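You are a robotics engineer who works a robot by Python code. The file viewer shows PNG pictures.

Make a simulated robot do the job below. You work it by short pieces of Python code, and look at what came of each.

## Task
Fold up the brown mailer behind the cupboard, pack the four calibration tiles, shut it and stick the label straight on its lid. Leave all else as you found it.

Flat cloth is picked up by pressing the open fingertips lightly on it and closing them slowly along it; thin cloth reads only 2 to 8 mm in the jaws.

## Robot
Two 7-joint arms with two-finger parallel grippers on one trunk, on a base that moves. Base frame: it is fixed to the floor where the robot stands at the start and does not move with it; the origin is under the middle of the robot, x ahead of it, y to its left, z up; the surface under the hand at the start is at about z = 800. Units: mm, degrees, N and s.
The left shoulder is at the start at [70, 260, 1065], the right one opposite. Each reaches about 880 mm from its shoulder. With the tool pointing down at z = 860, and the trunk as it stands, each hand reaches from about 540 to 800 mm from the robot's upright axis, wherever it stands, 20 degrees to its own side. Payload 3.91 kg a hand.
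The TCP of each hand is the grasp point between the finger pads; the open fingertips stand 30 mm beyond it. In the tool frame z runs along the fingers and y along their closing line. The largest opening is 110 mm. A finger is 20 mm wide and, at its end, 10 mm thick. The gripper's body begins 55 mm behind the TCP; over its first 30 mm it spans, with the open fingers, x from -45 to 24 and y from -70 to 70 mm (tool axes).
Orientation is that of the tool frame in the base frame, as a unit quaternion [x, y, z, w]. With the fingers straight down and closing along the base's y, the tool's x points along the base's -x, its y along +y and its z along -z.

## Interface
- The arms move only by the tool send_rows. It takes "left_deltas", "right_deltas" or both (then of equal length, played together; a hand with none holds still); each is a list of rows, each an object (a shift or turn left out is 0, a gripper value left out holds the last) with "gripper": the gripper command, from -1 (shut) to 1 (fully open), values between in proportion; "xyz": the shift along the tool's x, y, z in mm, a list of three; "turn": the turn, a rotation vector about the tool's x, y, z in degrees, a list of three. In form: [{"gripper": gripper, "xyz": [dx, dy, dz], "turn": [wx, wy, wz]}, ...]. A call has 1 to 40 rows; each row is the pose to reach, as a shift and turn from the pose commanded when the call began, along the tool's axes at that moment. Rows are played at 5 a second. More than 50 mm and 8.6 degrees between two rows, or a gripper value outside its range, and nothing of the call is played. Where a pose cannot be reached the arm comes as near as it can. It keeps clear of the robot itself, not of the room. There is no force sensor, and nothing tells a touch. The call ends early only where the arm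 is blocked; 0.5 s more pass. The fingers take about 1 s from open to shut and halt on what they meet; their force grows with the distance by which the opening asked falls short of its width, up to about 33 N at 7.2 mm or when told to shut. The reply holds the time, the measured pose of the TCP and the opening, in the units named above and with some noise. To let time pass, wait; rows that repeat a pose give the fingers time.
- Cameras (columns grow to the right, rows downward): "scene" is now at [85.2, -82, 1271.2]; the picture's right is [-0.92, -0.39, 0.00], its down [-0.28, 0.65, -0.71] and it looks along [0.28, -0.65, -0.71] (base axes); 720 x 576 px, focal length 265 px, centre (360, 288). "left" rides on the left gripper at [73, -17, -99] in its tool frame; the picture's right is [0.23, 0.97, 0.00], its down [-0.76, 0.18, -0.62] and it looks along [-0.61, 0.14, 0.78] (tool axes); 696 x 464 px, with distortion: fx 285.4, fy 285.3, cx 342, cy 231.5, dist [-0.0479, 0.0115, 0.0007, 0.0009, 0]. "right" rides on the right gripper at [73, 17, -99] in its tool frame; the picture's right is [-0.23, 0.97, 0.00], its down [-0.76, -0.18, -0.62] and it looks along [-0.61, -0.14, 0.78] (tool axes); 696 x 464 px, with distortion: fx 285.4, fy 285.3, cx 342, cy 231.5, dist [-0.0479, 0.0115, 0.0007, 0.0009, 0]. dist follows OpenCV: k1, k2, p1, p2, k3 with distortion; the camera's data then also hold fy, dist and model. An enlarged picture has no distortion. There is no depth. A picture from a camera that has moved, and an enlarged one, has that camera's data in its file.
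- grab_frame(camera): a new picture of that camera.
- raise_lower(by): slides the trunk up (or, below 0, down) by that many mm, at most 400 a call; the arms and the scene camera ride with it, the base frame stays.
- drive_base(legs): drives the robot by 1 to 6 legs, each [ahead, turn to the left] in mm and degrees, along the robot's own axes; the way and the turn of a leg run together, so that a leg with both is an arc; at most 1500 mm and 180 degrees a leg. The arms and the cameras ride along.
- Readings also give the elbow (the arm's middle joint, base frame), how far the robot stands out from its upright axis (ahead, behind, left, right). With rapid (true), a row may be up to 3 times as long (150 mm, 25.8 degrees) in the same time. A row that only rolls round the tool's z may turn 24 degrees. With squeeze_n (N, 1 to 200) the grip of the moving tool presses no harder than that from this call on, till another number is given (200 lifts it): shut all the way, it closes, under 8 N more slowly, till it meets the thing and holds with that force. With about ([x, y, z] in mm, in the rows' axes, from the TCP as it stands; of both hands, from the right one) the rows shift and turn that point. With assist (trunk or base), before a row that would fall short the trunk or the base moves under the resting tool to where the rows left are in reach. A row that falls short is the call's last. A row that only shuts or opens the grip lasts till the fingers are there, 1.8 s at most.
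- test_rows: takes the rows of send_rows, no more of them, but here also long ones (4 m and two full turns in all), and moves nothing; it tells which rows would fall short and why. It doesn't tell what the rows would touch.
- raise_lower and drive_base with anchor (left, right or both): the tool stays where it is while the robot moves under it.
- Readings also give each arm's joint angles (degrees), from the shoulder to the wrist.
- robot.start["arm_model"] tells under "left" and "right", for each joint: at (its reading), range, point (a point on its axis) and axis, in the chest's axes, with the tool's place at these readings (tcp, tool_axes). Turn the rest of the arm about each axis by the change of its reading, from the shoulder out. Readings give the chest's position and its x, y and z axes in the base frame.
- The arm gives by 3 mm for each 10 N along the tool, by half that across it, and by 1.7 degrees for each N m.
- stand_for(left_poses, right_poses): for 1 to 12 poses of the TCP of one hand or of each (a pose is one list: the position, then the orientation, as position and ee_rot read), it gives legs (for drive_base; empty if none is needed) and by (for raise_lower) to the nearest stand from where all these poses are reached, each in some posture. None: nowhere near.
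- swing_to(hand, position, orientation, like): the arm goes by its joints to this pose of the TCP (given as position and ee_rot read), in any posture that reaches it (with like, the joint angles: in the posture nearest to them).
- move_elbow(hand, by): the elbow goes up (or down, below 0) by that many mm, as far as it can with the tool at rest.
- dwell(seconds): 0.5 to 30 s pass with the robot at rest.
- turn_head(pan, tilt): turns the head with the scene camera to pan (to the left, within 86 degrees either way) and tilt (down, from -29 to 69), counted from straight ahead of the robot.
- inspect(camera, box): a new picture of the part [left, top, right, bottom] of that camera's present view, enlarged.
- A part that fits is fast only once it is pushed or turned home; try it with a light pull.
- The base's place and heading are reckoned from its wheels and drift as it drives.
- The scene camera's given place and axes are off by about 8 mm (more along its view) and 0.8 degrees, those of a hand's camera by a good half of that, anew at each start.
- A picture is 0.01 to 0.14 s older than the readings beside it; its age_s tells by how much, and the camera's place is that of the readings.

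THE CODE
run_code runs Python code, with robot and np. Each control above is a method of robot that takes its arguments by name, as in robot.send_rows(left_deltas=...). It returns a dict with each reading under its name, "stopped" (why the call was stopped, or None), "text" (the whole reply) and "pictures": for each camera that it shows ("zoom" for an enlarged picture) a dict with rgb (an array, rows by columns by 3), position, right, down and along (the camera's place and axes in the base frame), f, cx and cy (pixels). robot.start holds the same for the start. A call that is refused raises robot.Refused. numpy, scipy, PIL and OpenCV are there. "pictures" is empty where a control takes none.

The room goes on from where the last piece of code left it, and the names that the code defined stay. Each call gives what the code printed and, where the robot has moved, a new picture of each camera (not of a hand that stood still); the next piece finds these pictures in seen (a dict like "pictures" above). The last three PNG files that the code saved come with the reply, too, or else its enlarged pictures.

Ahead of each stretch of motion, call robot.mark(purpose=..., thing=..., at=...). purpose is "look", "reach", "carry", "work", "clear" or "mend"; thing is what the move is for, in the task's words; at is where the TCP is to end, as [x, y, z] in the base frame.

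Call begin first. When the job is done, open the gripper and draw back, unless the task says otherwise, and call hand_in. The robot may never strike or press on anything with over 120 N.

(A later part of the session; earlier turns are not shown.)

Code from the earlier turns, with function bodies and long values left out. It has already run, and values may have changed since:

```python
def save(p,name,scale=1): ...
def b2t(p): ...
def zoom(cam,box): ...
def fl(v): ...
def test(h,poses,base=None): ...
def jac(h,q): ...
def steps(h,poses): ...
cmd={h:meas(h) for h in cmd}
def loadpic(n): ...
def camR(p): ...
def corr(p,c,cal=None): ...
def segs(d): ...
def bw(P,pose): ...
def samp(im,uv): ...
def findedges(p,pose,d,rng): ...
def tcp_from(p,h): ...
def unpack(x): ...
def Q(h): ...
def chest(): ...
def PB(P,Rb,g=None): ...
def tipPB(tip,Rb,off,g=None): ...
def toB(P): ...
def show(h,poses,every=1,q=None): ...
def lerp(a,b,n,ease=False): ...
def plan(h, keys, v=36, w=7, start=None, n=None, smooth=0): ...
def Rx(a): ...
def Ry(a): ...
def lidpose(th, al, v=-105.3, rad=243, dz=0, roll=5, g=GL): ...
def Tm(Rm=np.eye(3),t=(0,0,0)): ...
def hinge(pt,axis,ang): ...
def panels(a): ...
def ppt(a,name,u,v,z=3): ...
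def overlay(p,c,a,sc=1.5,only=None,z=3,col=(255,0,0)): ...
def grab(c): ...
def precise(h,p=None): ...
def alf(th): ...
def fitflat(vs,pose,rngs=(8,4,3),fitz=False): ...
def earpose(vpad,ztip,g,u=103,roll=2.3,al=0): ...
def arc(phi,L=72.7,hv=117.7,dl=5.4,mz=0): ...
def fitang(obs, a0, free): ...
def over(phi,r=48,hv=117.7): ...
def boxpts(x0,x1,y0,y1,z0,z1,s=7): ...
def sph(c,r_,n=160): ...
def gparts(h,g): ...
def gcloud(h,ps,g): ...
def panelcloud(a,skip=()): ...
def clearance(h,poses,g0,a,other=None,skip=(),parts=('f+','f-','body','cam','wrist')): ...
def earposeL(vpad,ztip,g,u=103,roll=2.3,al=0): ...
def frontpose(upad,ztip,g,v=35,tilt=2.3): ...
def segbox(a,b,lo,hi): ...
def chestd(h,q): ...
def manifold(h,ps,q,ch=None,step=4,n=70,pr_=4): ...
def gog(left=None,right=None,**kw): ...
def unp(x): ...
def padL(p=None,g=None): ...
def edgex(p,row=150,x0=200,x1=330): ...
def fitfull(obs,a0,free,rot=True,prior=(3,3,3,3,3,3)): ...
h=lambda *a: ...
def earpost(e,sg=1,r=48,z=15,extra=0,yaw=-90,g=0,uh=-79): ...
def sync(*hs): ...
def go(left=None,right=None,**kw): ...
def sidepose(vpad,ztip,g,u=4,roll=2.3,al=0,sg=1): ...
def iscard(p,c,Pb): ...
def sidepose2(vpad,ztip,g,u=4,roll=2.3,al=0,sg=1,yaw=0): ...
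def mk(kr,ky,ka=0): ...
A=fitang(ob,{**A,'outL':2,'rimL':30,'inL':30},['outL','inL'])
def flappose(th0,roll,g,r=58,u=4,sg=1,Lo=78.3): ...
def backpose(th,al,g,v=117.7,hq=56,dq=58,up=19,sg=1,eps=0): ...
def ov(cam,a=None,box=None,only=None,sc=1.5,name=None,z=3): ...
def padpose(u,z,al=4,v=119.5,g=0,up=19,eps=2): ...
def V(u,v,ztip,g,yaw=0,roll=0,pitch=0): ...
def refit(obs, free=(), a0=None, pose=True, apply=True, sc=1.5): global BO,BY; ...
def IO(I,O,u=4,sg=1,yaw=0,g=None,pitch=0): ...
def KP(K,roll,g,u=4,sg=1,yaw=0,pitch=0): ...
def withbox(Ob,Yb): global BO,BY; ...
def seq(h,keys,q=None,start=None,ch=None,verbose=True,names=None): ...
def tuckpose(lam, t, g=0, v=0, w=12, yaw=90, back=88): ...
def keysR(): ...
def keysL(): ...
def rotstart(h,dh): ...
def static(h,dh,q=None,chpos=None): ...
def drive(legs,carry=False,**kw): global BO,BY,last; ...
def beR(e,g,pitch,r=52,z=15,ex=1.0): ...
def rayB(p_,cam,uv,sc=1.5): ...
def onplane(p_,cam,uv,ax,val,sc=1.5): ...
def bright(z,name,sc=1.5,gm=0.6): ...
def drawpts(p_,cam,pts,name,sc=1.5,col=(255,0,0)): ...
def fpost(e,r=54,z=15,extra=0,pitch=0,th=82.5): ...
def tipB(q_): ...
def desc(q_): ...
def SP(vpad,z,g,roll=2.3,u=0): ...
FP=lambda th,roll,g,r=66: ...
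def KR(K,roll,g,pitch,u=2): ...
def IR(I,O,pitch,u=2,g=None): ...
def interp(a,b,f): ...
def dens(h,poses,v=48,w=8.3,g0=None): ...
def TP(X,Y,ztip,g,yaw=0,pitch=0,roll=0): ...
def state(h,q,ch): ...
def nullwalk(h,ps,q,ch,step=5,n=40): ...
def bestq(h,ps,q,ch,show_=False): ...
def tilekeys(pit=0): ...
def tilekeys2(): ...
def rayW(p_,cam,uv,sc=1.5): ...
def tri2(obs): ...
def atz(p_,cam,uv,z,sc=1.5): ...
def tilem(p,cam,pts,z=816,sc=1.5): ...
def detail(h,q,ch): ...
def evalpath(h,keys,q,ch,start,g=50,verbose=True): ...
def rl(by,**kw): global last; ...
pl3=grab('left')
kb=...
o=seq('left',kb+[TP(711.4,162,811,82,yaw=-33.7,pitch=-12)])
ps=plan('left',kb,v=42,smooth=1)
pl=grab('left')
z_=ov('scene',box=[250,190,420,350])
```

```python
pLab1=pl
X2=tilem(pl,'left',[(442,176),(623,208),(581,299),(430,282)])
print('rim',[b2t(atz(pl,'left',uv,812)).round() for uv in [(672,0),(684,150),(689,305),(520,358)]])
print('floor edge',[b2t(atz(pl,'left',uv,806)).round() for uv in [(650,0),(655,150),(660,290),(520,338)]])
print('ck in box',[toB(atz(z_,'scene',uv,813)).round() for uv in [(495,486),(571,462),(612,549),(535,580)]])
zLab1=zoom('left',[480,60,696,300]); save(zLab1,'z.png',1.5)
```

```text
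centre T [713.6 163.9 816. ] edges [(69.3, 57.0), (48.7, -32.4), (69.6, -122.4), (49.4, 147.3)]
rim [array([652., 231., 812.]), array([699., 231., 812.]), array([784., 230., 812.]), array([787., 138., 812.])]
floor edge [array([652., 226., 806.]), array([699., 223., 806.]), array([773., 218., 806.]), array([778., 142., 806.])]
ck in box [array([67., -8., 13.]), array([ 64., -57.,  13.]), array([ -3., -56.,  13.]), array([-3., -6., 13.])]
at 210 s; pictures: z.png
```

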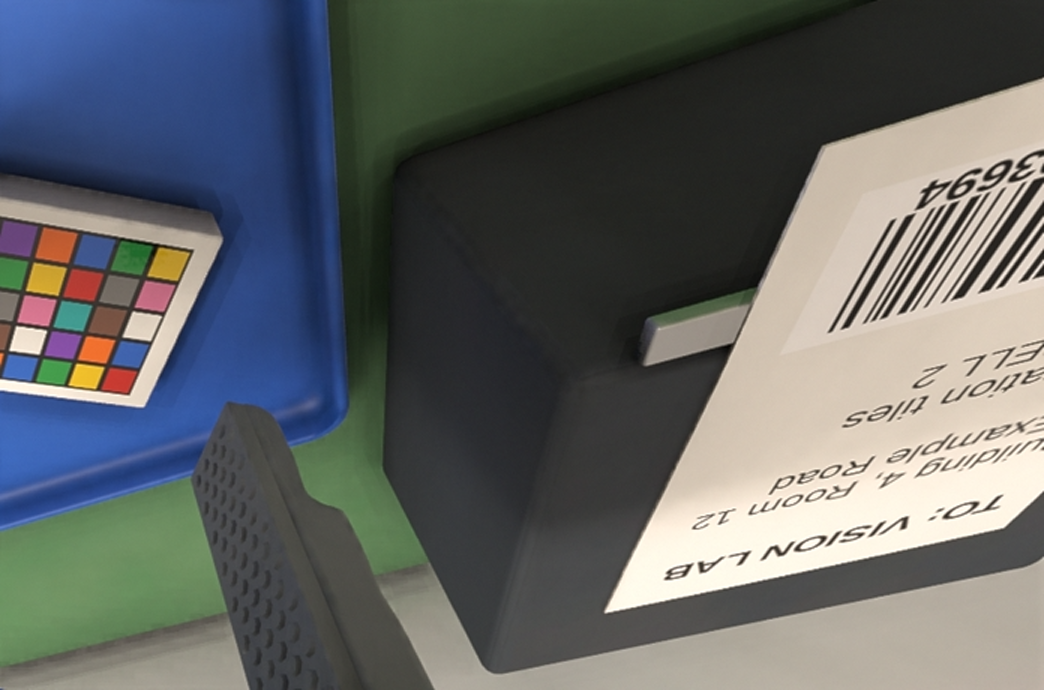

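```python
sync('left')
c=np.array([713.3,163.5])
ps=[TP(c[0]-2,c[1]-2,834,82,yaw=-33,pitch=-12),TP(c[0],c[1],819,82,yaw=-32.7,pitch=-12),TP(c[0],c[1],810.7,82,yaw=-32.7,pitch=-12)]
rr=gog(left=ps); P_,R_=precise('left'); print(b2t(P_+R_[:,2]*30))
pLab2=grab('left'); zLab2=zoom('left',[480,100,696,340]); save(zLab2,'z.png',1.5)
```

```text
left: P[724.7  21.7 841.7] box[155.7 546.2  41.7] err[-0.7 -0.2  1.7] rot[ 0.2 -0.2 -0.3] open 82.4 q[64, 45, -108, 47, -39, 6, 77] elbowT[ 461.  159. 1241.]
right: P[ 457.6 -695.3  910.1] box[  15.3 -206.   110.1] err[0.3 0.8 0.7] rot[-0.  -0.1  0.1] open 0.1 q[24, -4, 3, 82, -21, -96, 7] elbowT[ 251. -554. 1044.]
t 211.4 chest [-6.8, -280.7, 1377.5] base [-5.9, -277.1, -21.7] stopped None
["left joints allow a turn about the tool's z of: [270.0, -360.0]"]
left true-cmd (box) [-0.71, 0.57, 0.32] rot [0.07, -0.29, -0.17] box [155.6 547.   40.4]
[712.7 164.1 811.1]
at 211 s; pictures: scene, left, z.png
```

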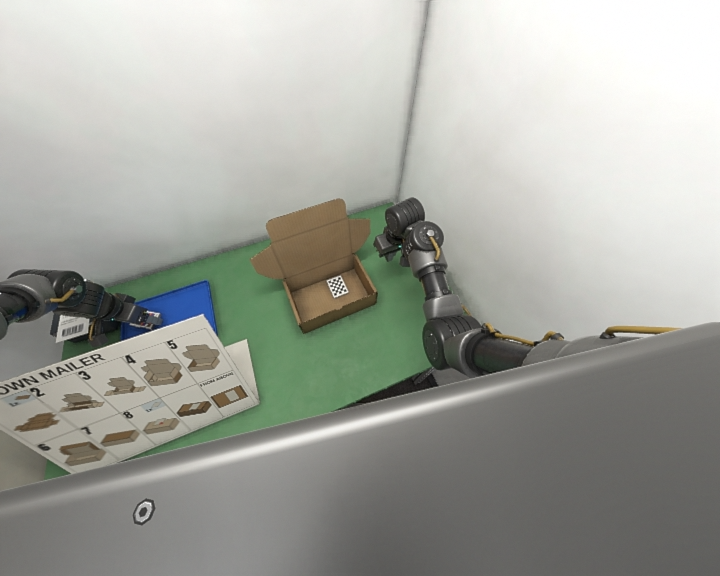

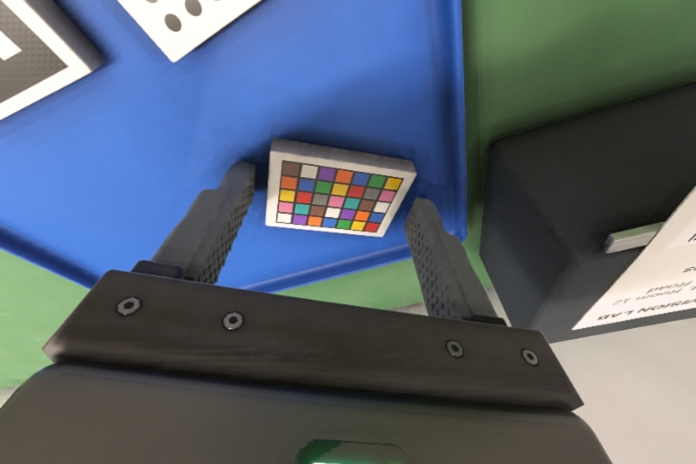

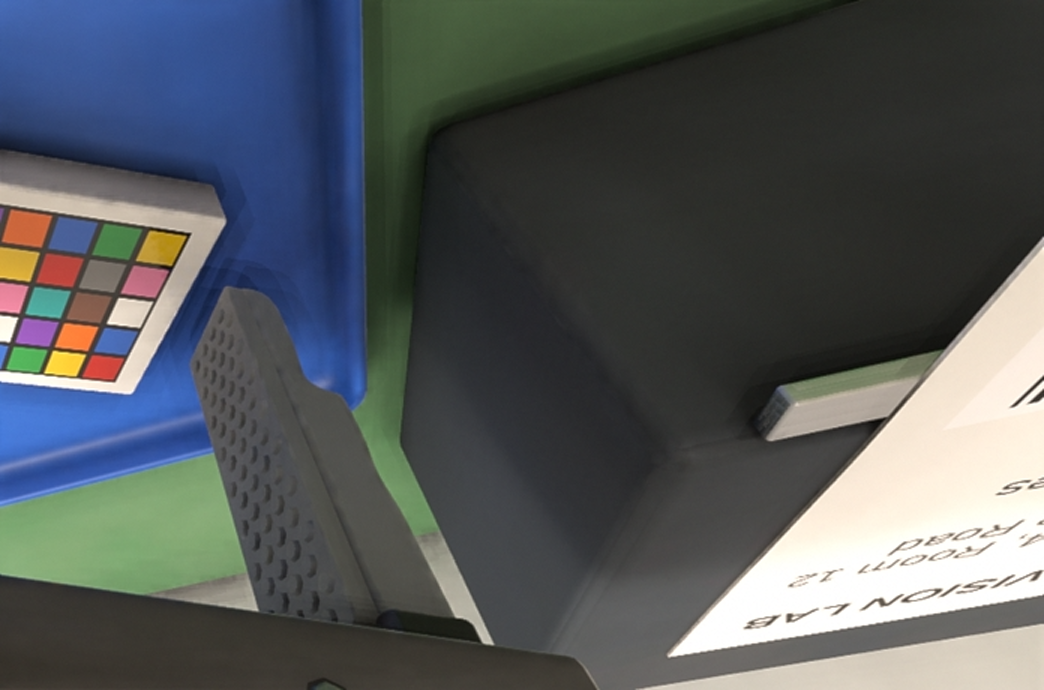

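```python
rr=gog(left=[TP(c[0],c[1],810.7,0,yaw=-32.7,pitch=-12)],squeeze_n=18)
kk=[TP(712,162,824,0,yaw=-32.7,pitch=-12),TP(706,148,852,0,yaw=-32,pitch=-12),TP(690,70,875,0,yaw=-30,pitch=-10),TP(655,-70,892,0,yaw=-26,pitch=-7),TP(622,-150,902,0,yaw=-24,pitch=-6),V(14,150,104,0,yaw=-22,pitch=-7),V(-6,60,102,0,yaw=-18,pitch=-10),V(-26,-20,74,0,yaw=-10,pitch=-12),V(-33,-34,40,0,yaw=-4,pitch=-12)]
o=seq('left',kk+[V(-35,-38,8,0,pitch=-12)])
ps=[kk[0]]+plan('left',kk[1:],v=38,smooth=1,start=kk[0])
clearance('left',[(p[0],p[1],70) for p in ps+[V(-35,-38,8,0,pitch=-12)]],70,A,other=(cmd['right'],0),skip=('base',))
print(len(ps),test('left',ps+[V(-35,-38,8,0,pitch=-12)]))
```

```text
left: P[724.4  22.2 841.2] box[155.3 546.6  41.2] err[-1.   0.2  1.2] rot[ 0.1 -0.2 -0.2] open 69.4 q[64, 45, -108, 47, -39, 6, 77] elbowT[ 461.  165. 1243.]
right: P[ 457.6 -695.3  910. ] box[  15.3 -206.   110. ] err[0.3 0.8 0.6] rot[-0.  -0.1  0.1] open 0.1 q[24, -4, 3, 82, -21, -96, 7] elbowT[ 251. -554. 1044.]
t 212.7 chest [-6.7, -280.6, 1377.5] base [-5.9, -277.1, -21.7] stopped None
["left joints allow a turn about the tool's z of: [270.0, -360.0]"]
l 0 [66, 46, -108, 50, -40, 4, 78] e 0.1 wall 730 back 131 cup 138 board 80 table 89 trunk 165
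l 1 [69, 50, -107, 60, -44, -1, 82] e 0.0 wall 734 back 135 cup 120 board 92 table 110 trunk 171
l 2 [72, 48, -104, 72, -52, -9, 94] e 0.0 wall 733 back 142 cup 122 board 103 table 132 trunk 172
l 3 [73, 37, -101, 82, -63, -16, 118] e 0.0 wall 622 back 159 cup 144 board 66 table 153 trunk 153
l 4 [73, 29, -99, 87, -70, -19, 133] e 0.0 wall 542 back 193 cup 214 board 38 table 171 trunk 139
l 5 [72, 18, -98, 90, -75, -24, 151] e 0.1 wall 455 back 222 cup 271 board 43 table 178 trunk 118
l 6 [71, 4, -98, 81, -77, -27, 160] e 0.1 wall 364 back 262 cup 349 board 98 table 177 trunk 91
l 7 [67, -9, -100, 65, -74, -29, 165] e 0.1 wall 283 back 289 cup 390 board 88 table 149 trunk 63
l 8 [63, -12, -101, 56, -69, -30, 165] e 0.0 wall 269 back 309 cup 409 board 83 table 116 trunk 52
l 9 [60, -15, -103, 49, -63, -30, 163] e 0.1 wall 266 back 314 cup 413 board 78 table 85 trunk 43
left {'f+': (15, 'front', 19), 'hand': (55, 'body', 19), 'f-': (15, 'front', 19), 'body': (9, 'front', 19), 'table': (86, 'body', 19), 'cam': (67, 'front', 19), 'wrist': (56, 'front', 19)}
19 every row is in reach
at 213 s; pictures: scene, left
```

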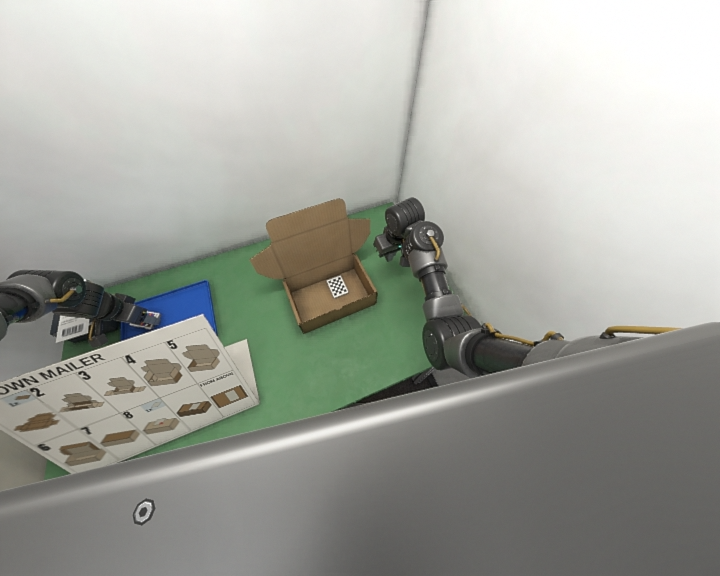

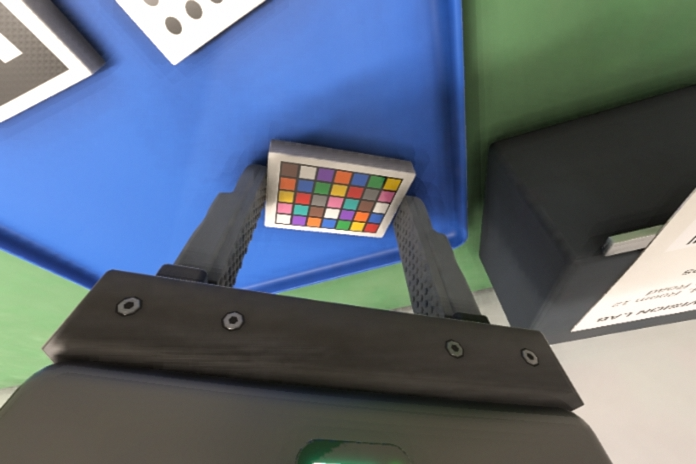

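```python
robot.mark(purpose='carry',thing='colour calibration tile',at=fl(V(-34,-38,7.8,0,pitch=-12)[0]))
rr=gog(left=ps); P_,R_=precise('left'); print(tipB((P_,R_)),static('left',0))
pl=grab('left'); save(pl,'l.png',1.5)
```

```text
left: P[ 432.2 -516.   870.1] box[-40.5 -33.7  70.1] err[-1.2  0.3  0.8] rot[-0.2 -0.1 -0.1] open 69.4 q[64, -12, -101, 57, -69, -31, 165] elbowT[ 464. -198. 1211.]
right: P[ 457.7 -694.8  910. ] box[  15.3 -205.5  110. ] err[0.4 1.3 0.6] rot[-0.1 -0.1  0.1] open 0.1 q[24, -4, 3, 82, -21, -96, 7] elbowT[ 249. -554. 1044.]
t 217.1 chest [-5.9, -280.0, 1376.6] base [-5.9, -277.1, -21.7] stopped None
["left joints allow a turn about the tool's z of: [360.0, -80.0]"]
left true-cmd (box) [-1.99, 1.38, -0.5] rot [-0.23, -0.33, -0.07] box [-41.2 -32.6  68.8]
[-34.8 -32.7  39.5] [272. 313. 411.  80. 117.]
at 217 s; pictures: scene, left, l.png
```

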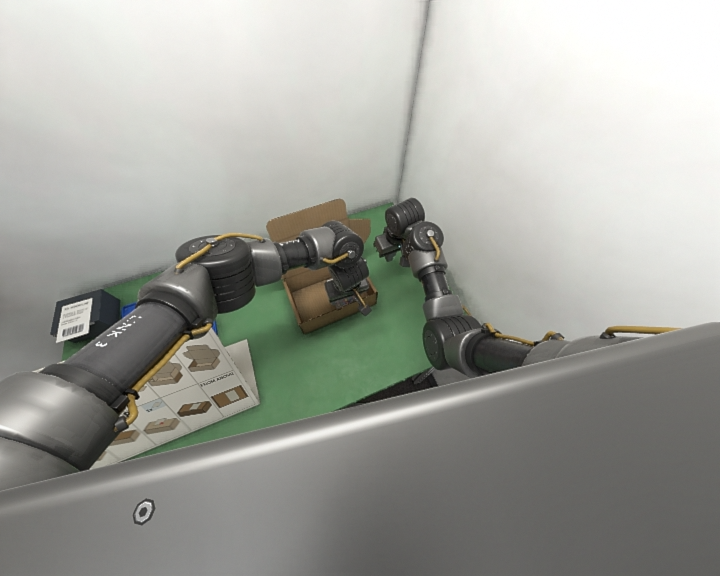

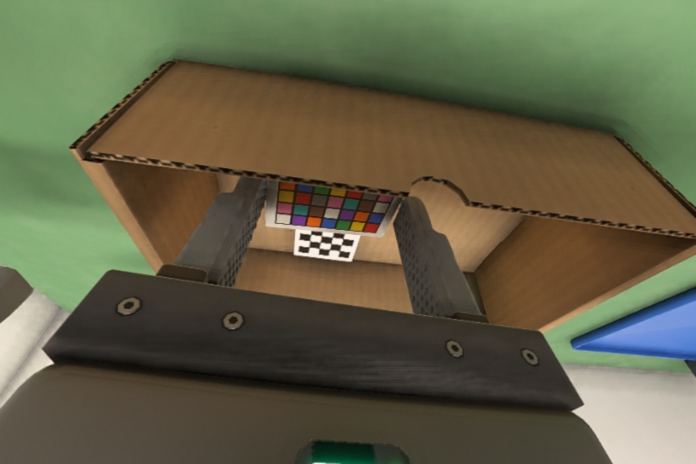

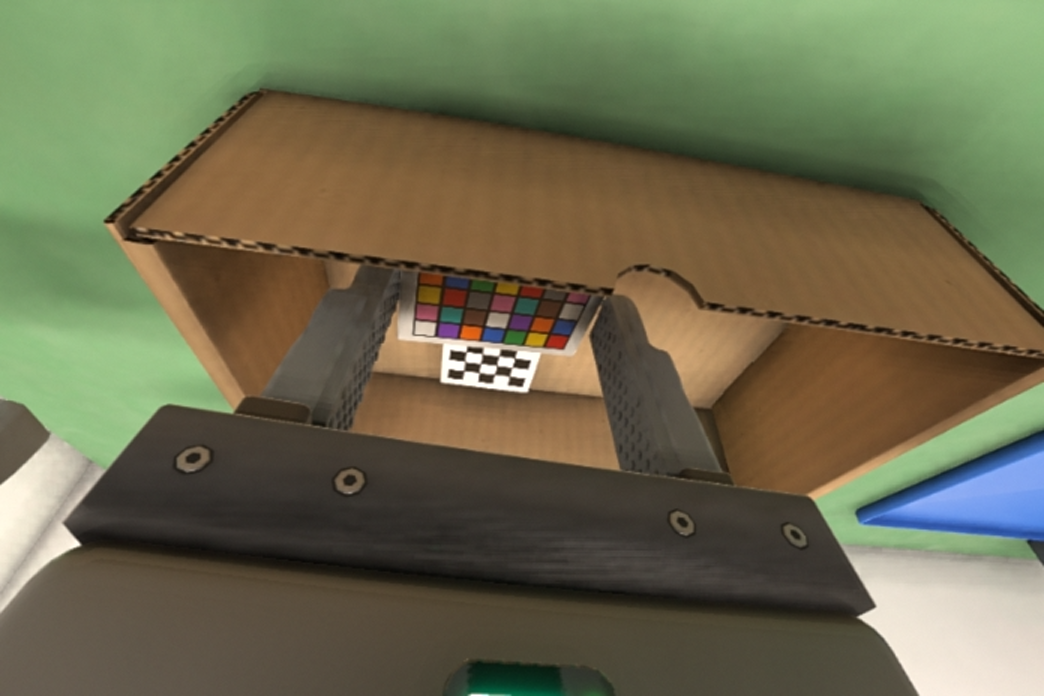

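```python
ps=[V(-32.5,-37,24,0,yaw=-2,pitch=-12),V(-32.5,-39,13,0,pitch=-12),V(-32.5,-39,7.8,0,pitch=-12)]
rr=gog(left=ps); P_,R_=precise('left'); print(tipB((P_,R_)),static('left',0))
for uv in [(75,161),(243,72),(0,100),(185,0),(336,62),(290,0),(425,0)]: print(uv,b2t(atz(pLab1,'left',uv,816)).round(1))
for uv in [(539,160),(835,105),(513,0),(881,0),(940,114),(1044,86)]: print(uv,b2t(atz(pl3,'left',uv,816)).round(1))
```

```text
left: P[ 431.5 -521.   840.3] box[-40.3 -38.7  40.3] err[-1.6  0.3  3.2] rot[ 0.4 -0.2 -0.3] open 69.5 q[58, -14, -96, 48, -65, -36, 158] elbowT[ 441. -206. 1184.]
right: P[ 457.  -693.8  910.6] box[  14.4 -204.6  110.6] err[-0.5  2.2  1.2] rot[-0.  -0.1  0.1] open 0.1 q[24, -4, 3, 82, -21, -96, 7] elbowT[ 249. -554. 1044.]
t 218.2 chest [-7.6, -280.1, 1377.7] base [-5.9, -277.1, -21.7] stopped None
["left joints allow a turn about the tool's z of: [360.0, -80.0]"]
left true-cmd (box) [-0.65, 0.27, 2.95] rot [0.34, -0.4, -0.22] box [-39.4 -38.7  40.1]
[-32.9 -38.6  10.8] [266. 310. 413.  69.  89.]
(75, 161) [622.5  41.3 816. ]
(243, 72) [623.2 110.  816. ]
(0, 100) [602.6  40.8 816. ]
(185, 0) [604.8 109.1 816. ]
(336, 62) [631.1 135.9 816. ]
(290, 0) [614.7 133.8 816. ]
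(425, 0) [627.5 166.3 816. ]
(539, 160) [620.6  38.3 816. ]
(835, 105) [621.6 106.4 816. ]
(513, 0) [587.8  38.3 816. ]
(881, 0) [601.5 106.7 816. ]
(940, 114) [629.2 133.4 816. ]
(1044, 86) [627.2 154.  816. ]
at 218 s; pictures: scene, left
```

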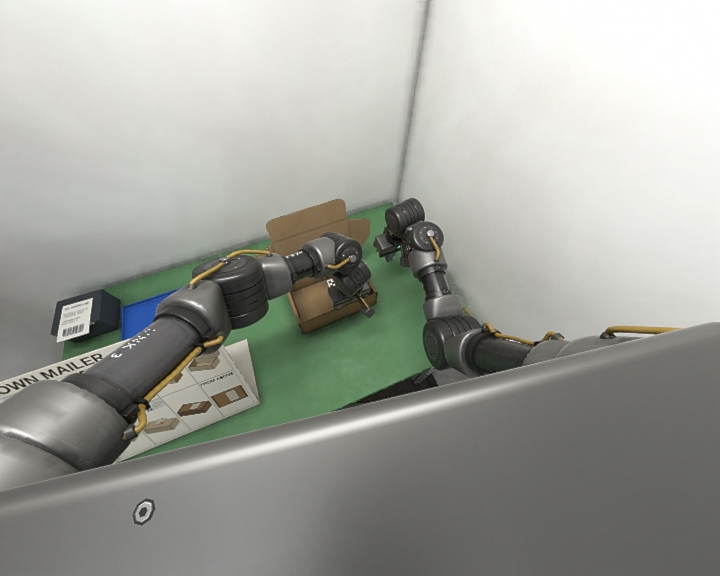

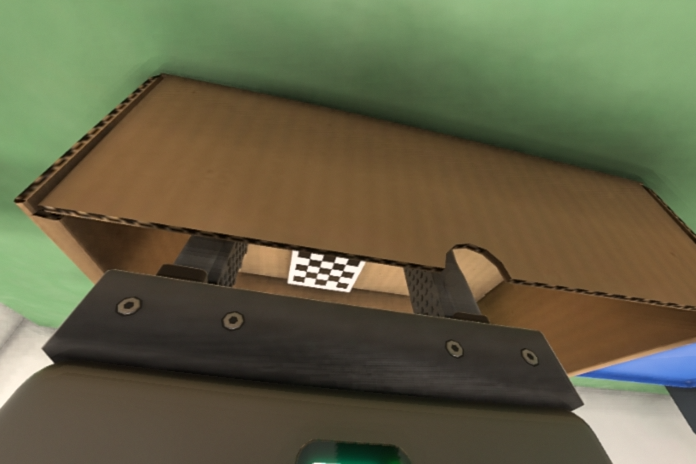

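```python
za=zoom('scene',[305,255,385,325]); bright(za,'a.png',1.3,0.55)
zb=zoom('right',[400,0,696,260]); bright(zb,'b.png',1.3,0.6)
zc=zoom('left',[140,190,540,340]); bright(zc,'c.png',1.5,0.55)
```

```text
at 218 s; pictures: a.png, b.png, c.png
```

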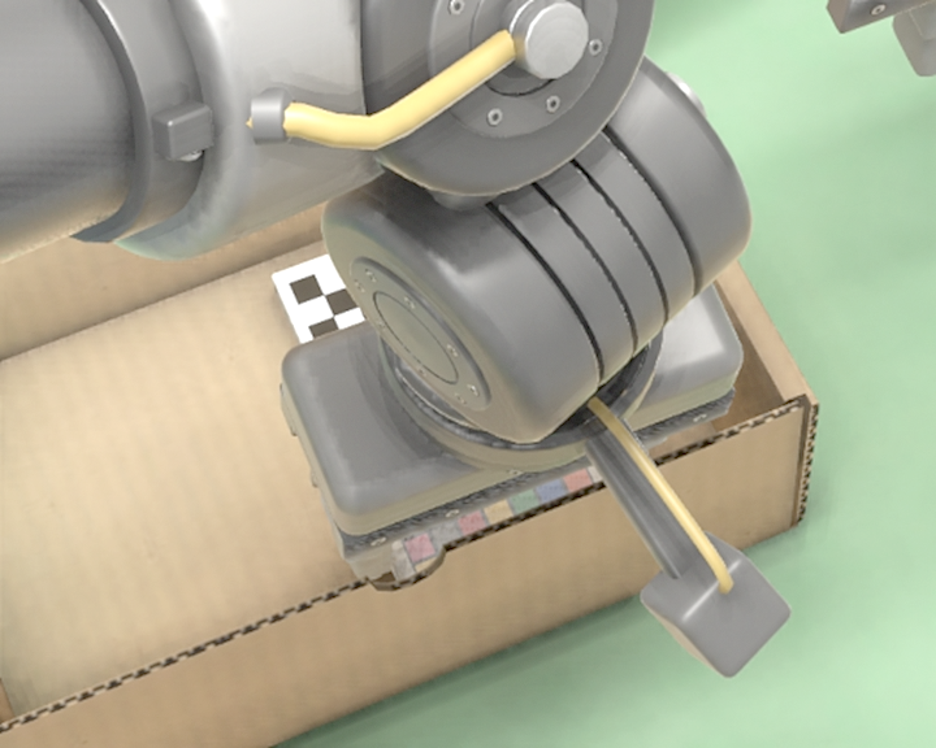

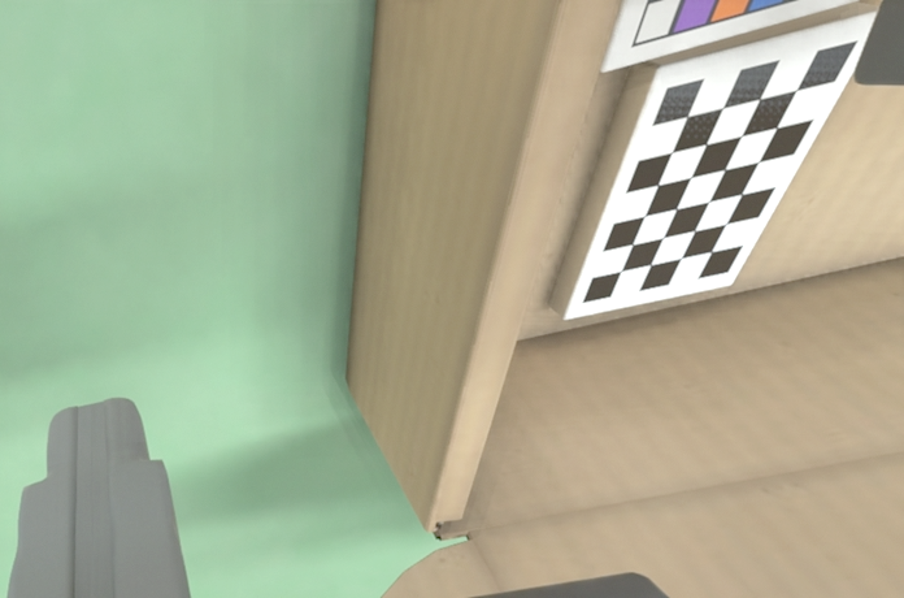

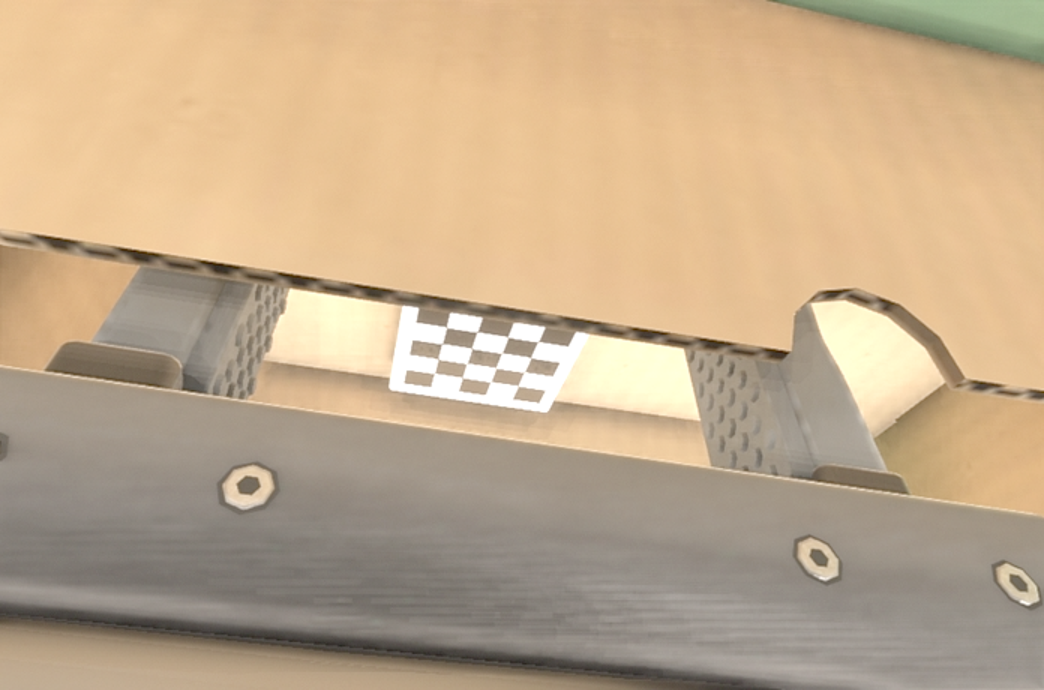

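```python
kb=[V(-30,-36,32,82,yaw=-3,pitch=-12),V(-24,-18,74,82,yaw=-10,pitch=-12),V(-6,60,100,82,yaw=-17,pitch=-10),V(14,150,102,82,yaw=-20,pitch=-7),TP(618,-150,892,82,yaw=-18,pitch=-4),TP(620,-60,868,82,yaw=-10,pitch=0),TP(602,66,846,82,yaw=-1,pitch=0)]
kn=[TP(597,74,810,82,yaw=-1,pitch=0),TP(603,68,836,0,yaw=-2),TP(620,-50,862,0,yaw=-10,pitch=0),TP(618,-150,892,0,yaw=-18,pitch=-3),V(14,150,102,0,yaw=-18,pitch=-6),V(16,75,96,0,yaw=-12,pitch=-6),V(20,54,50,0,yaw=-4,pitch=-3),V(22,52,8,0,pitch=0)]
o=seq('left',kb+kn)
ps=plan('left',kb,v=42,smooth=1)
clearance('left',ps,82,A,other=(cmd['right'],0),skip=('base',))
print(len(ps),test('left',ps))
ps2=plan('left',kn[1:],v=30,start=kn[0]); clearance('left',[(p[0],p[1],76) for p in ps2],82,A,skip=('base',))
```

```text
l 0 [60, -12, -95, 52, -69, -36, 159] e 0.0 wall 266 back 304 cup 411 board 69 table 96 trunk 44
l 1 [64, -8, -93, 63, -77, -35, 160] e 0.0 wall 276 back 297 cup 404 board 70 table 129 trunk 54
l 2 [67, 5, -90, 79, -82, -32, 158] e 0.0 wall 311 back 274 cup 380 board 67 table 158 trunk 70
l 3 [67, 18, -89, 88, -81, -29, 149] e 0.1 wall 394 back 247 cup 316 board 74 table 176 trunk 96
l 4 [67, 28, -88, 82, -76, -22, 133] e 0.1 wall 483 back 199 cup 250 board 43 table 169 trunk 122
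l 5 [64, 37, -87, 78, -72, -17, 128] e 0.1 wall 571 back 185 cup 193 board 41 table 146 trunk 140
l 6 [59, 51, -87, 78, -65, -14, 123] e 0.1 wall 662 back 191 cup 113 board 49 table 124 trunk 156
l 7 [56, 49, -88, 73, -60, -14, 119] e 0.1 wall 737 back 213 cup 116 board 48 table 88 trunk 169
l 8 [58, 50, -87, 76, -64, -14, 121] e 0.0 wall 738 back 209 cup 116 board 54 table 101 trunk 170
l 9 [63, 38, -87, 78, -71, -17, 127] e 0.0 wall 641 back 186 cup 131 board 54 table 120 trunk 151
l 10 [67, 28, -88, 81, -76, -21, 133] e 0.0 wall 541 back 189 cup 207 board 43 table 149 trunk 134
l 11 [67, 18, -88, 87, -81, -28, 151] e 0.1 wall 454 back 211 cup 271 board 50 table 172 trunk 114
l 12 [67, 6, -89, 73, -80, -27, 154] e 0.0 wall 379 back 240 cup 354 board 76 table 173 trunk 91
l 13 [63, 1, -89, 57, -74, -25, 151] e 0.1 wall 359 back 226 cup 382 board 54 table 128 trunk 76
l 14 [61, -4, -91, 42, -68, -20, 144] e 0.0 wall 358 back 217 cup 391 board 44 table 86 trunk 63
left {'f+': (21, 'rimL', 3), 'hand': (60, 'body', 0), 'f-': (21, 'rimL', 5), 'body': (22, 'dfL', 7), 'table': (122, 'body', 0), 'cam': (87, 'front', 0), 'wrist': (57, 'dfL', 7)}
14 every row is in reach
left {'f+': (5, 'inL', 15), 'f-': (22, 'rimL', 11), 'body': (16, 'rimL', 17), 'table': (93, 'body', 17), 'cam': (46, 'front', 17), 'wrist': (18, 'lid', 17)}
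at 218 s; pictures: scene
```

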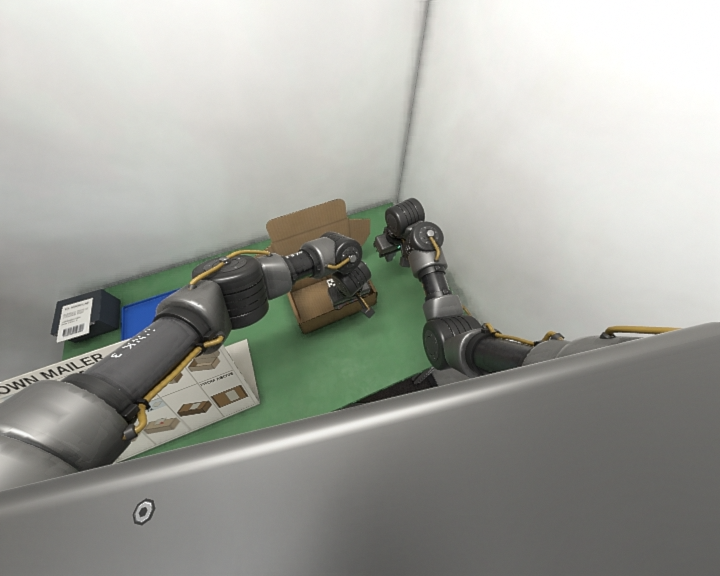

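```python
robot.mark(purpose='clear',thing='colour calibration tile',at=fl(kb[1][0]))
rr=gog(left=[V(-32.5,-39,8.2,82,pitch=-12)],quiet=True)
robot.mark(purpose='reach',thing='marker calibration tile',at=fl(kn[0][0]))
ps=plan('left',kb,v=42,smooth=1)
rr=gog(left=ps); P_,R_=precise('left'); print(static('left',0))
pl=grab('left'); save(pl,'l.png',1.5)
z_=ov('scene',box=[250,190,420,350])
```

```text
left: P[603.4 -53.4 876.9] box[ 49.  451.4  76.9] err[ 0.2 -0.1  0.9] rot[-0.2  0.2 -0.3] open 82.3 q[68, 51, -103, 80, -58, -8, 128] elbowT[ 450.  192. 1271.]
right: P[ 456.8 -695.8  910. ] box[  14.6 -206.6  110. ] err[-0.4  0.2  0.6] rot[-0.  -0.1  0.1] open 0.1 q[24, -4, 3, 82, -21, -96, 7] elbowT[ 254. -558. 1041.]
t 222.3 chest [-6.1, -282.7, 1376.3] base [-5.9, -277.1, -21.7] stopped None
["left joints allow a turn about the tool's z of: [310.0, -50.0]"]
left true-cmd (box) [0.39, 0.12, 0.32] rot [-0.23, -0.05, -0.26] box [ 49.2 451.7  76.3]
[737. 212. 118.  50. 124.]
at 222 s; pictures: scene, left, l.png, ov_scene.png
```

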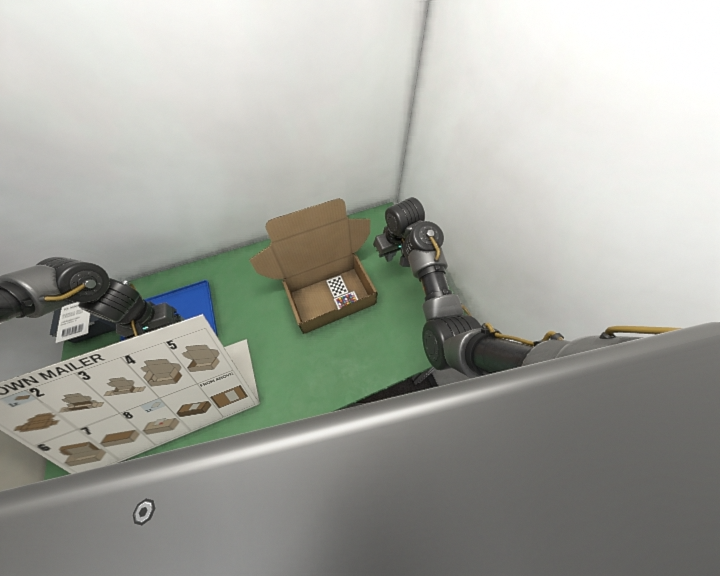

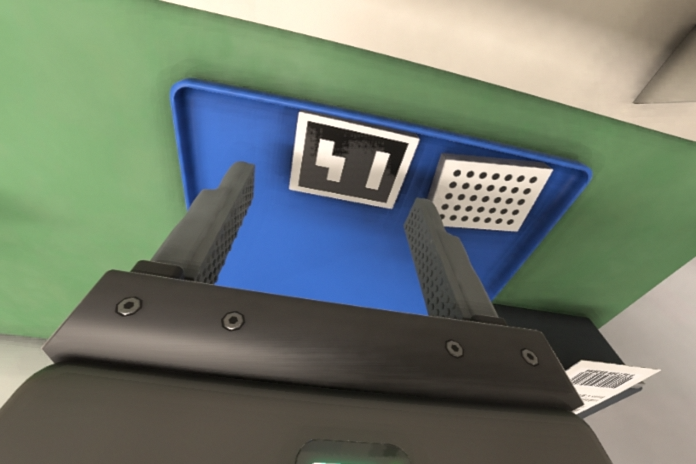

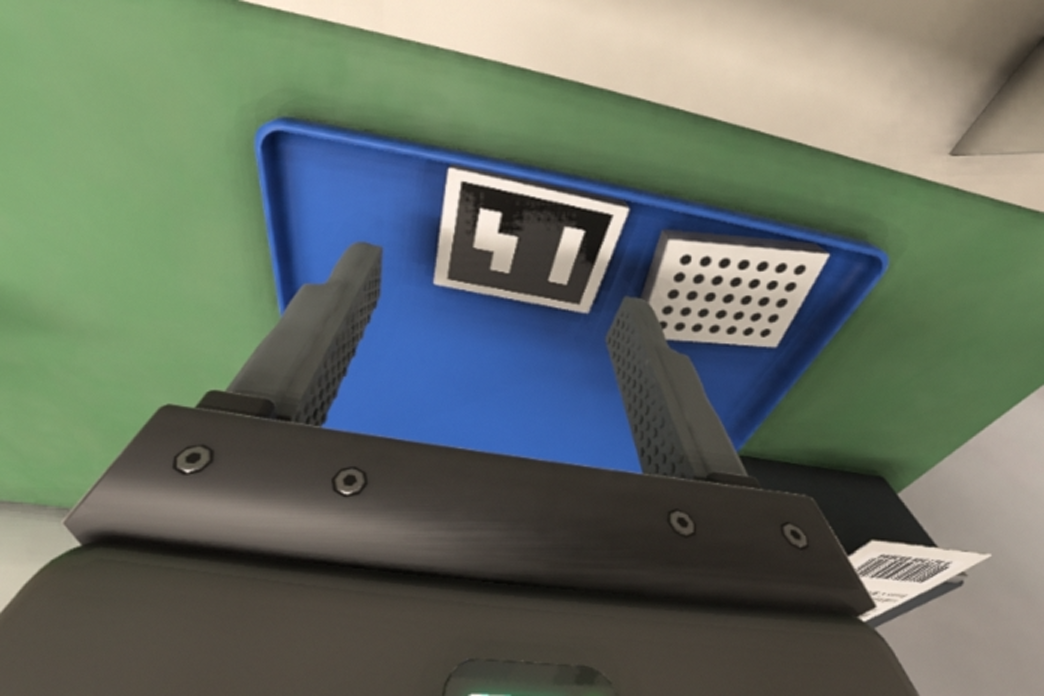

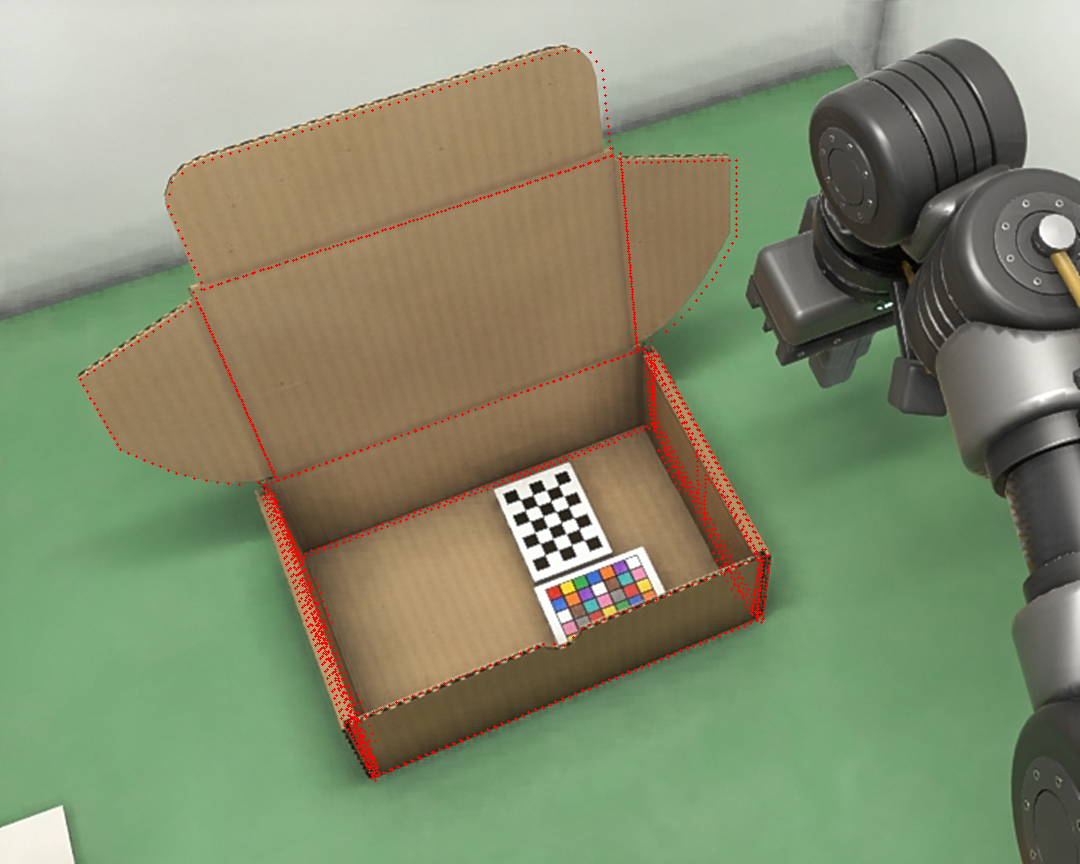

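```python
X3=tilem(pl,'left',[(449,168),(629,208),(587,312),(434,284)])
X4=tilem(pl,'left',[(667,238),(830,253),(777,347),(640,338)])
pLab3=pl; zLab3=zoom('left',[540,320,696,440]); save(zLab3,'z.png',1.5)
```

```text
centre T [597.8  74.4 816. ] edges [(68.8, 89.5), (49.0, -1.0), (68.5, -90.3), (49.2, 179.3)]
centre T [602.3 167.3 816. ] edges [(70.1, 97.1), (50.1, 8.2), (68.4, -82.7), (50.4, -169.9)]
at 222 s; pictures: z.png
```

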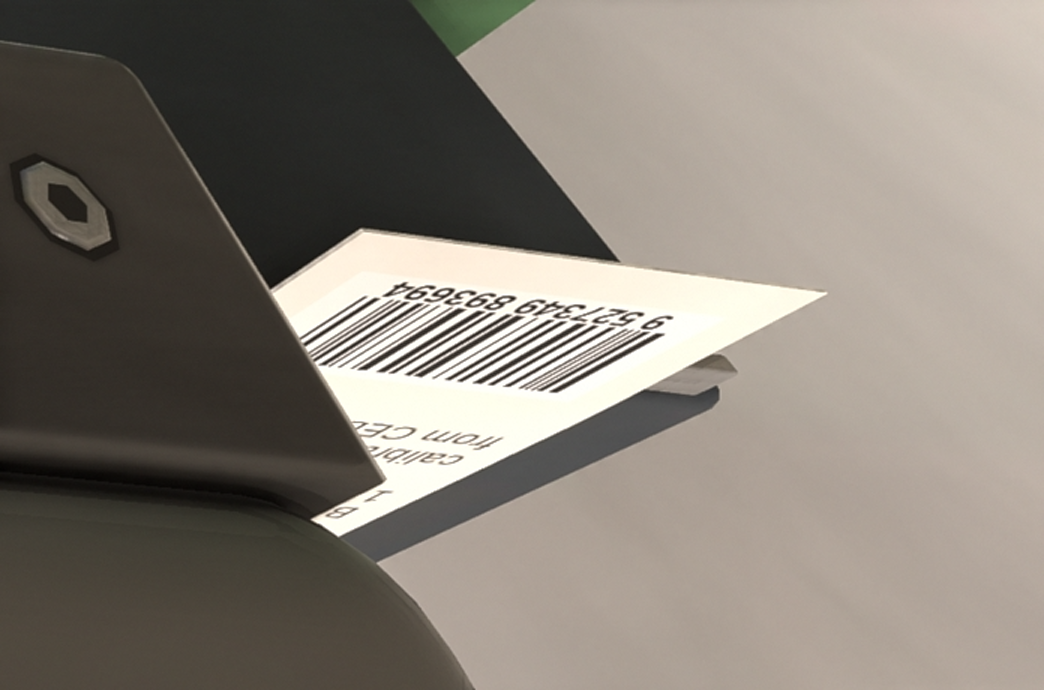

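```python
c=np.array([597.8,74.0])
ps=[TP(c[0]+1,c[1]-1,832,80,yaw=-0.6),TP(c[0],c[1],818,80,yaw=-0.6),TP(c[0],c[1],809.8,80,yaw=-0.6)]
rr=gog(left=ps); P_,R_=precise('left'); print(b2t(P_+R_[:,2]*30))
```

```text
left: P[601.6 -42.4 839.9] box[ 45.3 462.   39.9] err[0.5 2.3 0.1] rot[ 0.2  0.1 -0.3] open 79.4 q[64, 49, -104, 75, -53, -8, 125] elbowT[ 447.  184. 1251.]
right: P[ 457.3 -695.3  909.4] box[  15.  -206.   109.4] err[ 0.   0.8 -0. ] rot[-0.  -0.1  0.1] open 0.1 q[24, -4, 3, 82, -21, -96, 7] elbowT[ 254. -558. 1041.]
t 223.5 chest [-6.6, -280.0, 1376.6] base [-5.9, -277.1, -21.7] stopped None
["left joints allow a turn about the tool's z of: [310.0, -50.0]"]
left true-cmd (box) [-0.59, 1.06, -1.16] rot [0.22, -0.06, -0.13] box [ 44.3 460.7  38.6]
[597.2  75.2 808.6]
at 224 s; pictures: scene, left
```

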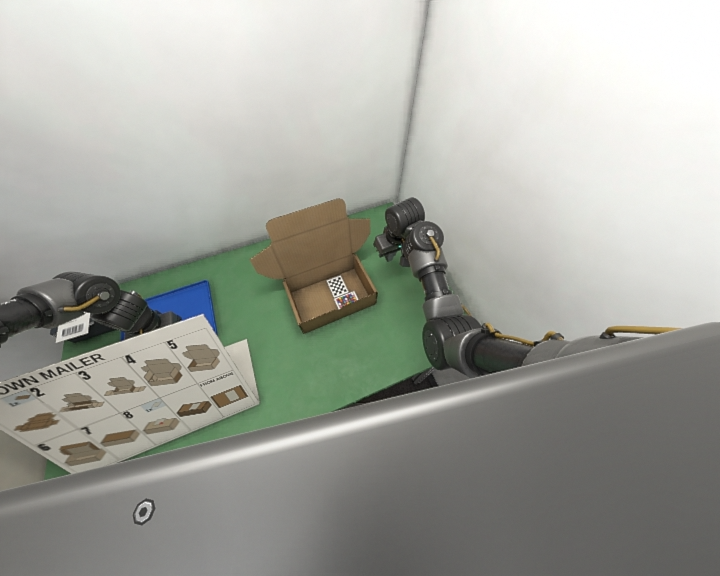

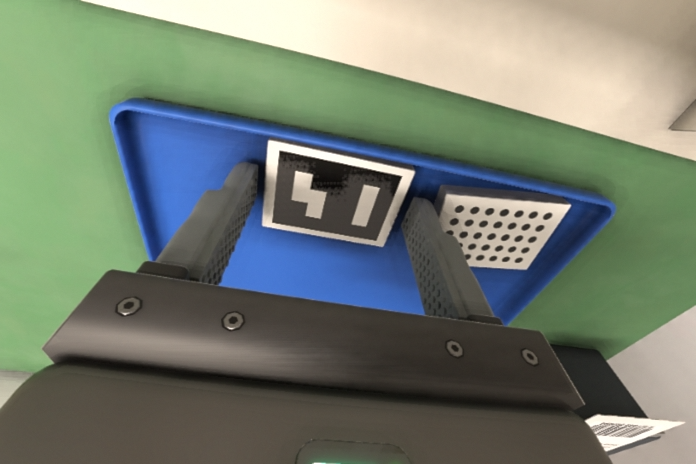

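```python
pLab4=grab('left'); zLab4=zoom('left',[540,350,696,464])
rr=gog(left=[TP(c[0],c[1],810.2,0,yaw=-0.6)],squeeze_n=18)
assert 64<rr['left_opening']<72
robot.mark(purpose='carry',thing='marker calibration tile',at=fl(V(22,48,7,0)[0]))
kk=[TP(599,73,823,0,yaw=-0.6),TP(606,62,842,0,yaw=-2),TP(620,-50,864,0,yaw=-10,pitch=0),TP(618,-150,893,0,yaw=-18,pitch=-3),V(14,150,103,0,yaw=-18,pitch=-6),V(14,72,98,0,yaw=-12,pitch=-6),V(17,50,64,0,yaw=-5,pitch=-4),V(20,48,34,0,yaw=-1,pitch=-1.5)]
ps=[kk[0]]+plan('left',kk[1:],v=36,smooth=1,start=kk[0])
o=seq('left',kk)
clearance('left',[(p[0],p[1],70) for p in ps],70,A,skip=('base',))
```

```text
left: P[601.  -44.2 840.5] box[ 45.1 460.1  40.5] err[0.2 0.4 0.3] rot[ 0.2  0.1 -0.3] open 69.2 q[64, 49, -104, 75, -53, -9, 125] elbowT[ 447.  184. 1251.]
right: P[ 457.2 -695.4  909.4] box[  14.9 -206.1  109.4] err[-0.   0.7 -0. ] rot[-0.  -0.1  0.1] open 0.1 q[24, -4, 3, 82, -21, -96, 7] elbowT[ 254. -558. 1041.]
t 224.5 chest [-6.7, -280.1, 1376.6] base [-5.9, -277.1, -21.7] stopped None
["left joints allow a turn about the tool's z of: [310.0, -50.0]"]
l 0 [65, 50, -103, 77, -55, -9, 126] e 0.0 wall 737 back 216 cup 120 board 57 table 94 trunk 172
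l 1 [67, 49, -103, 79, -58, -9, 127] e 0.0 wall 737 back 209 cup 121 board 54 table 110 trunk 173
l 2 [71, 38, -102, 80, -64, -11, 132] e 0.0 wall 641 back 191 cup 142 board 54 table 127 trunk 154
l 3 [74, 27, -101, 84, -68, -15, 138] e 0.0 wall 541 back 194 cup 211 board 42 table 151 trunk 137
l 4 [73, 17, -100, 89, -73, -22, 155] e 0.1 wall 454 back 218 cup 276 board 50 table 173 trunk 118
l 5 [73, 5, -100, 76, -74, -20, 160] e 0.0 wall 376 back 250 cup 361 board 106 table 175 trunk 95
l 6 [69, 0, -100, 63, -70, -18, 159] e 0.0 wall 355 back 240 cup 383 board 84 table 142 trunk 82
l 7 [67, -2, -101, 53, -67, -14, 156] e 0.1 wall 353 back 230 cup 390 board 69 table 112 trunk 74
left {'f+': (12, 'inL', 13), 'f-': (23, 'rimL', 10), 'body': (22, 'dfL', 8), 'table': (108, 'body', 0), 'cam': (69, 'front', 14), 'wrist': (28, 'tuck', 14)}
at 225 s; pictures: scene, left, 610_zoom.png
```

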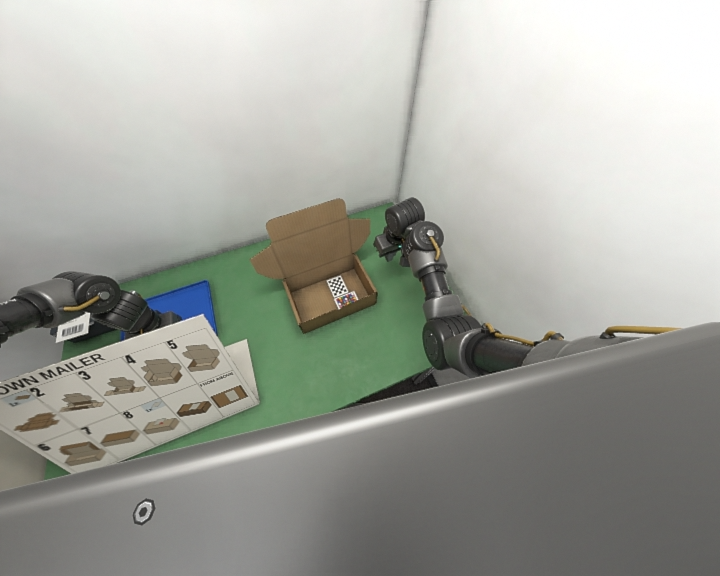

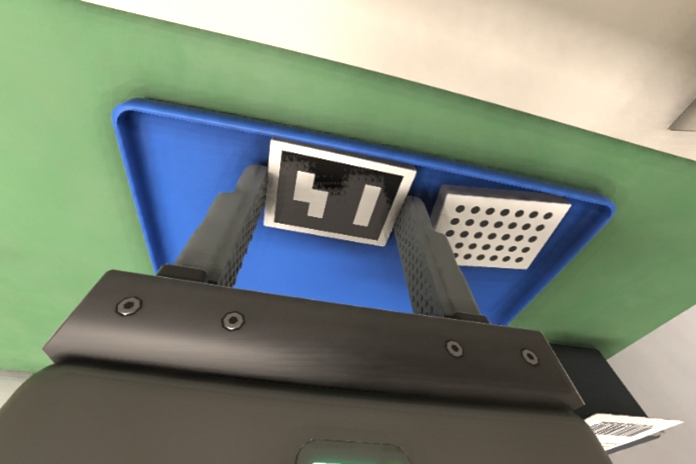

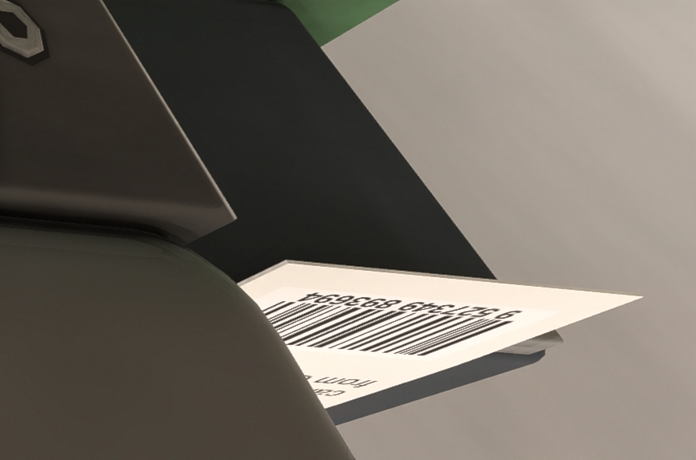

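```python
rr=gog(left=ps); P_,R_=precise('left'); print(tipB((P_,R_)),static('left',0))
pl=grab('left'); save(pl,'l.png',1.5)
```

```text
left: P[ 504.9 -445.6  864.3] box[19.1 48.1 64.3] err[-0.1  0.1  0.3] rot[ 0.  -0.3 -0.2] open 69.2 q[67, -2, -101, 54, -67, -15, 156] elbowT[ 496. -136. 1219.]
right: P[ 456.8 -695.3  909.4] box[  14.5 -206.1  109.4] err[-0.4  0.7 -0. ] rot[-0.  -0.1  0.1] open 0.1 q[24, -4, 3, 82, -21, -96, 7] elbowT[ 254. -558. 1041.]
t 228.0 chest [-5.8, -281.8, 1375.0] base [-5.9, -277.1, -21.7] stopped None
["left joints allow a turn about the tool's z of: [360.0, -110.0]"]
left true-cmd (box) [-1.45, 0.02, 0.78] rot [-0.11, -0.34, -0.09] box [17.8 48.  64.8]
[18.7 48.  34.8] [354. 230. 394.  69. 112.]
at 228 s; pictures: scene, left, l.png
```

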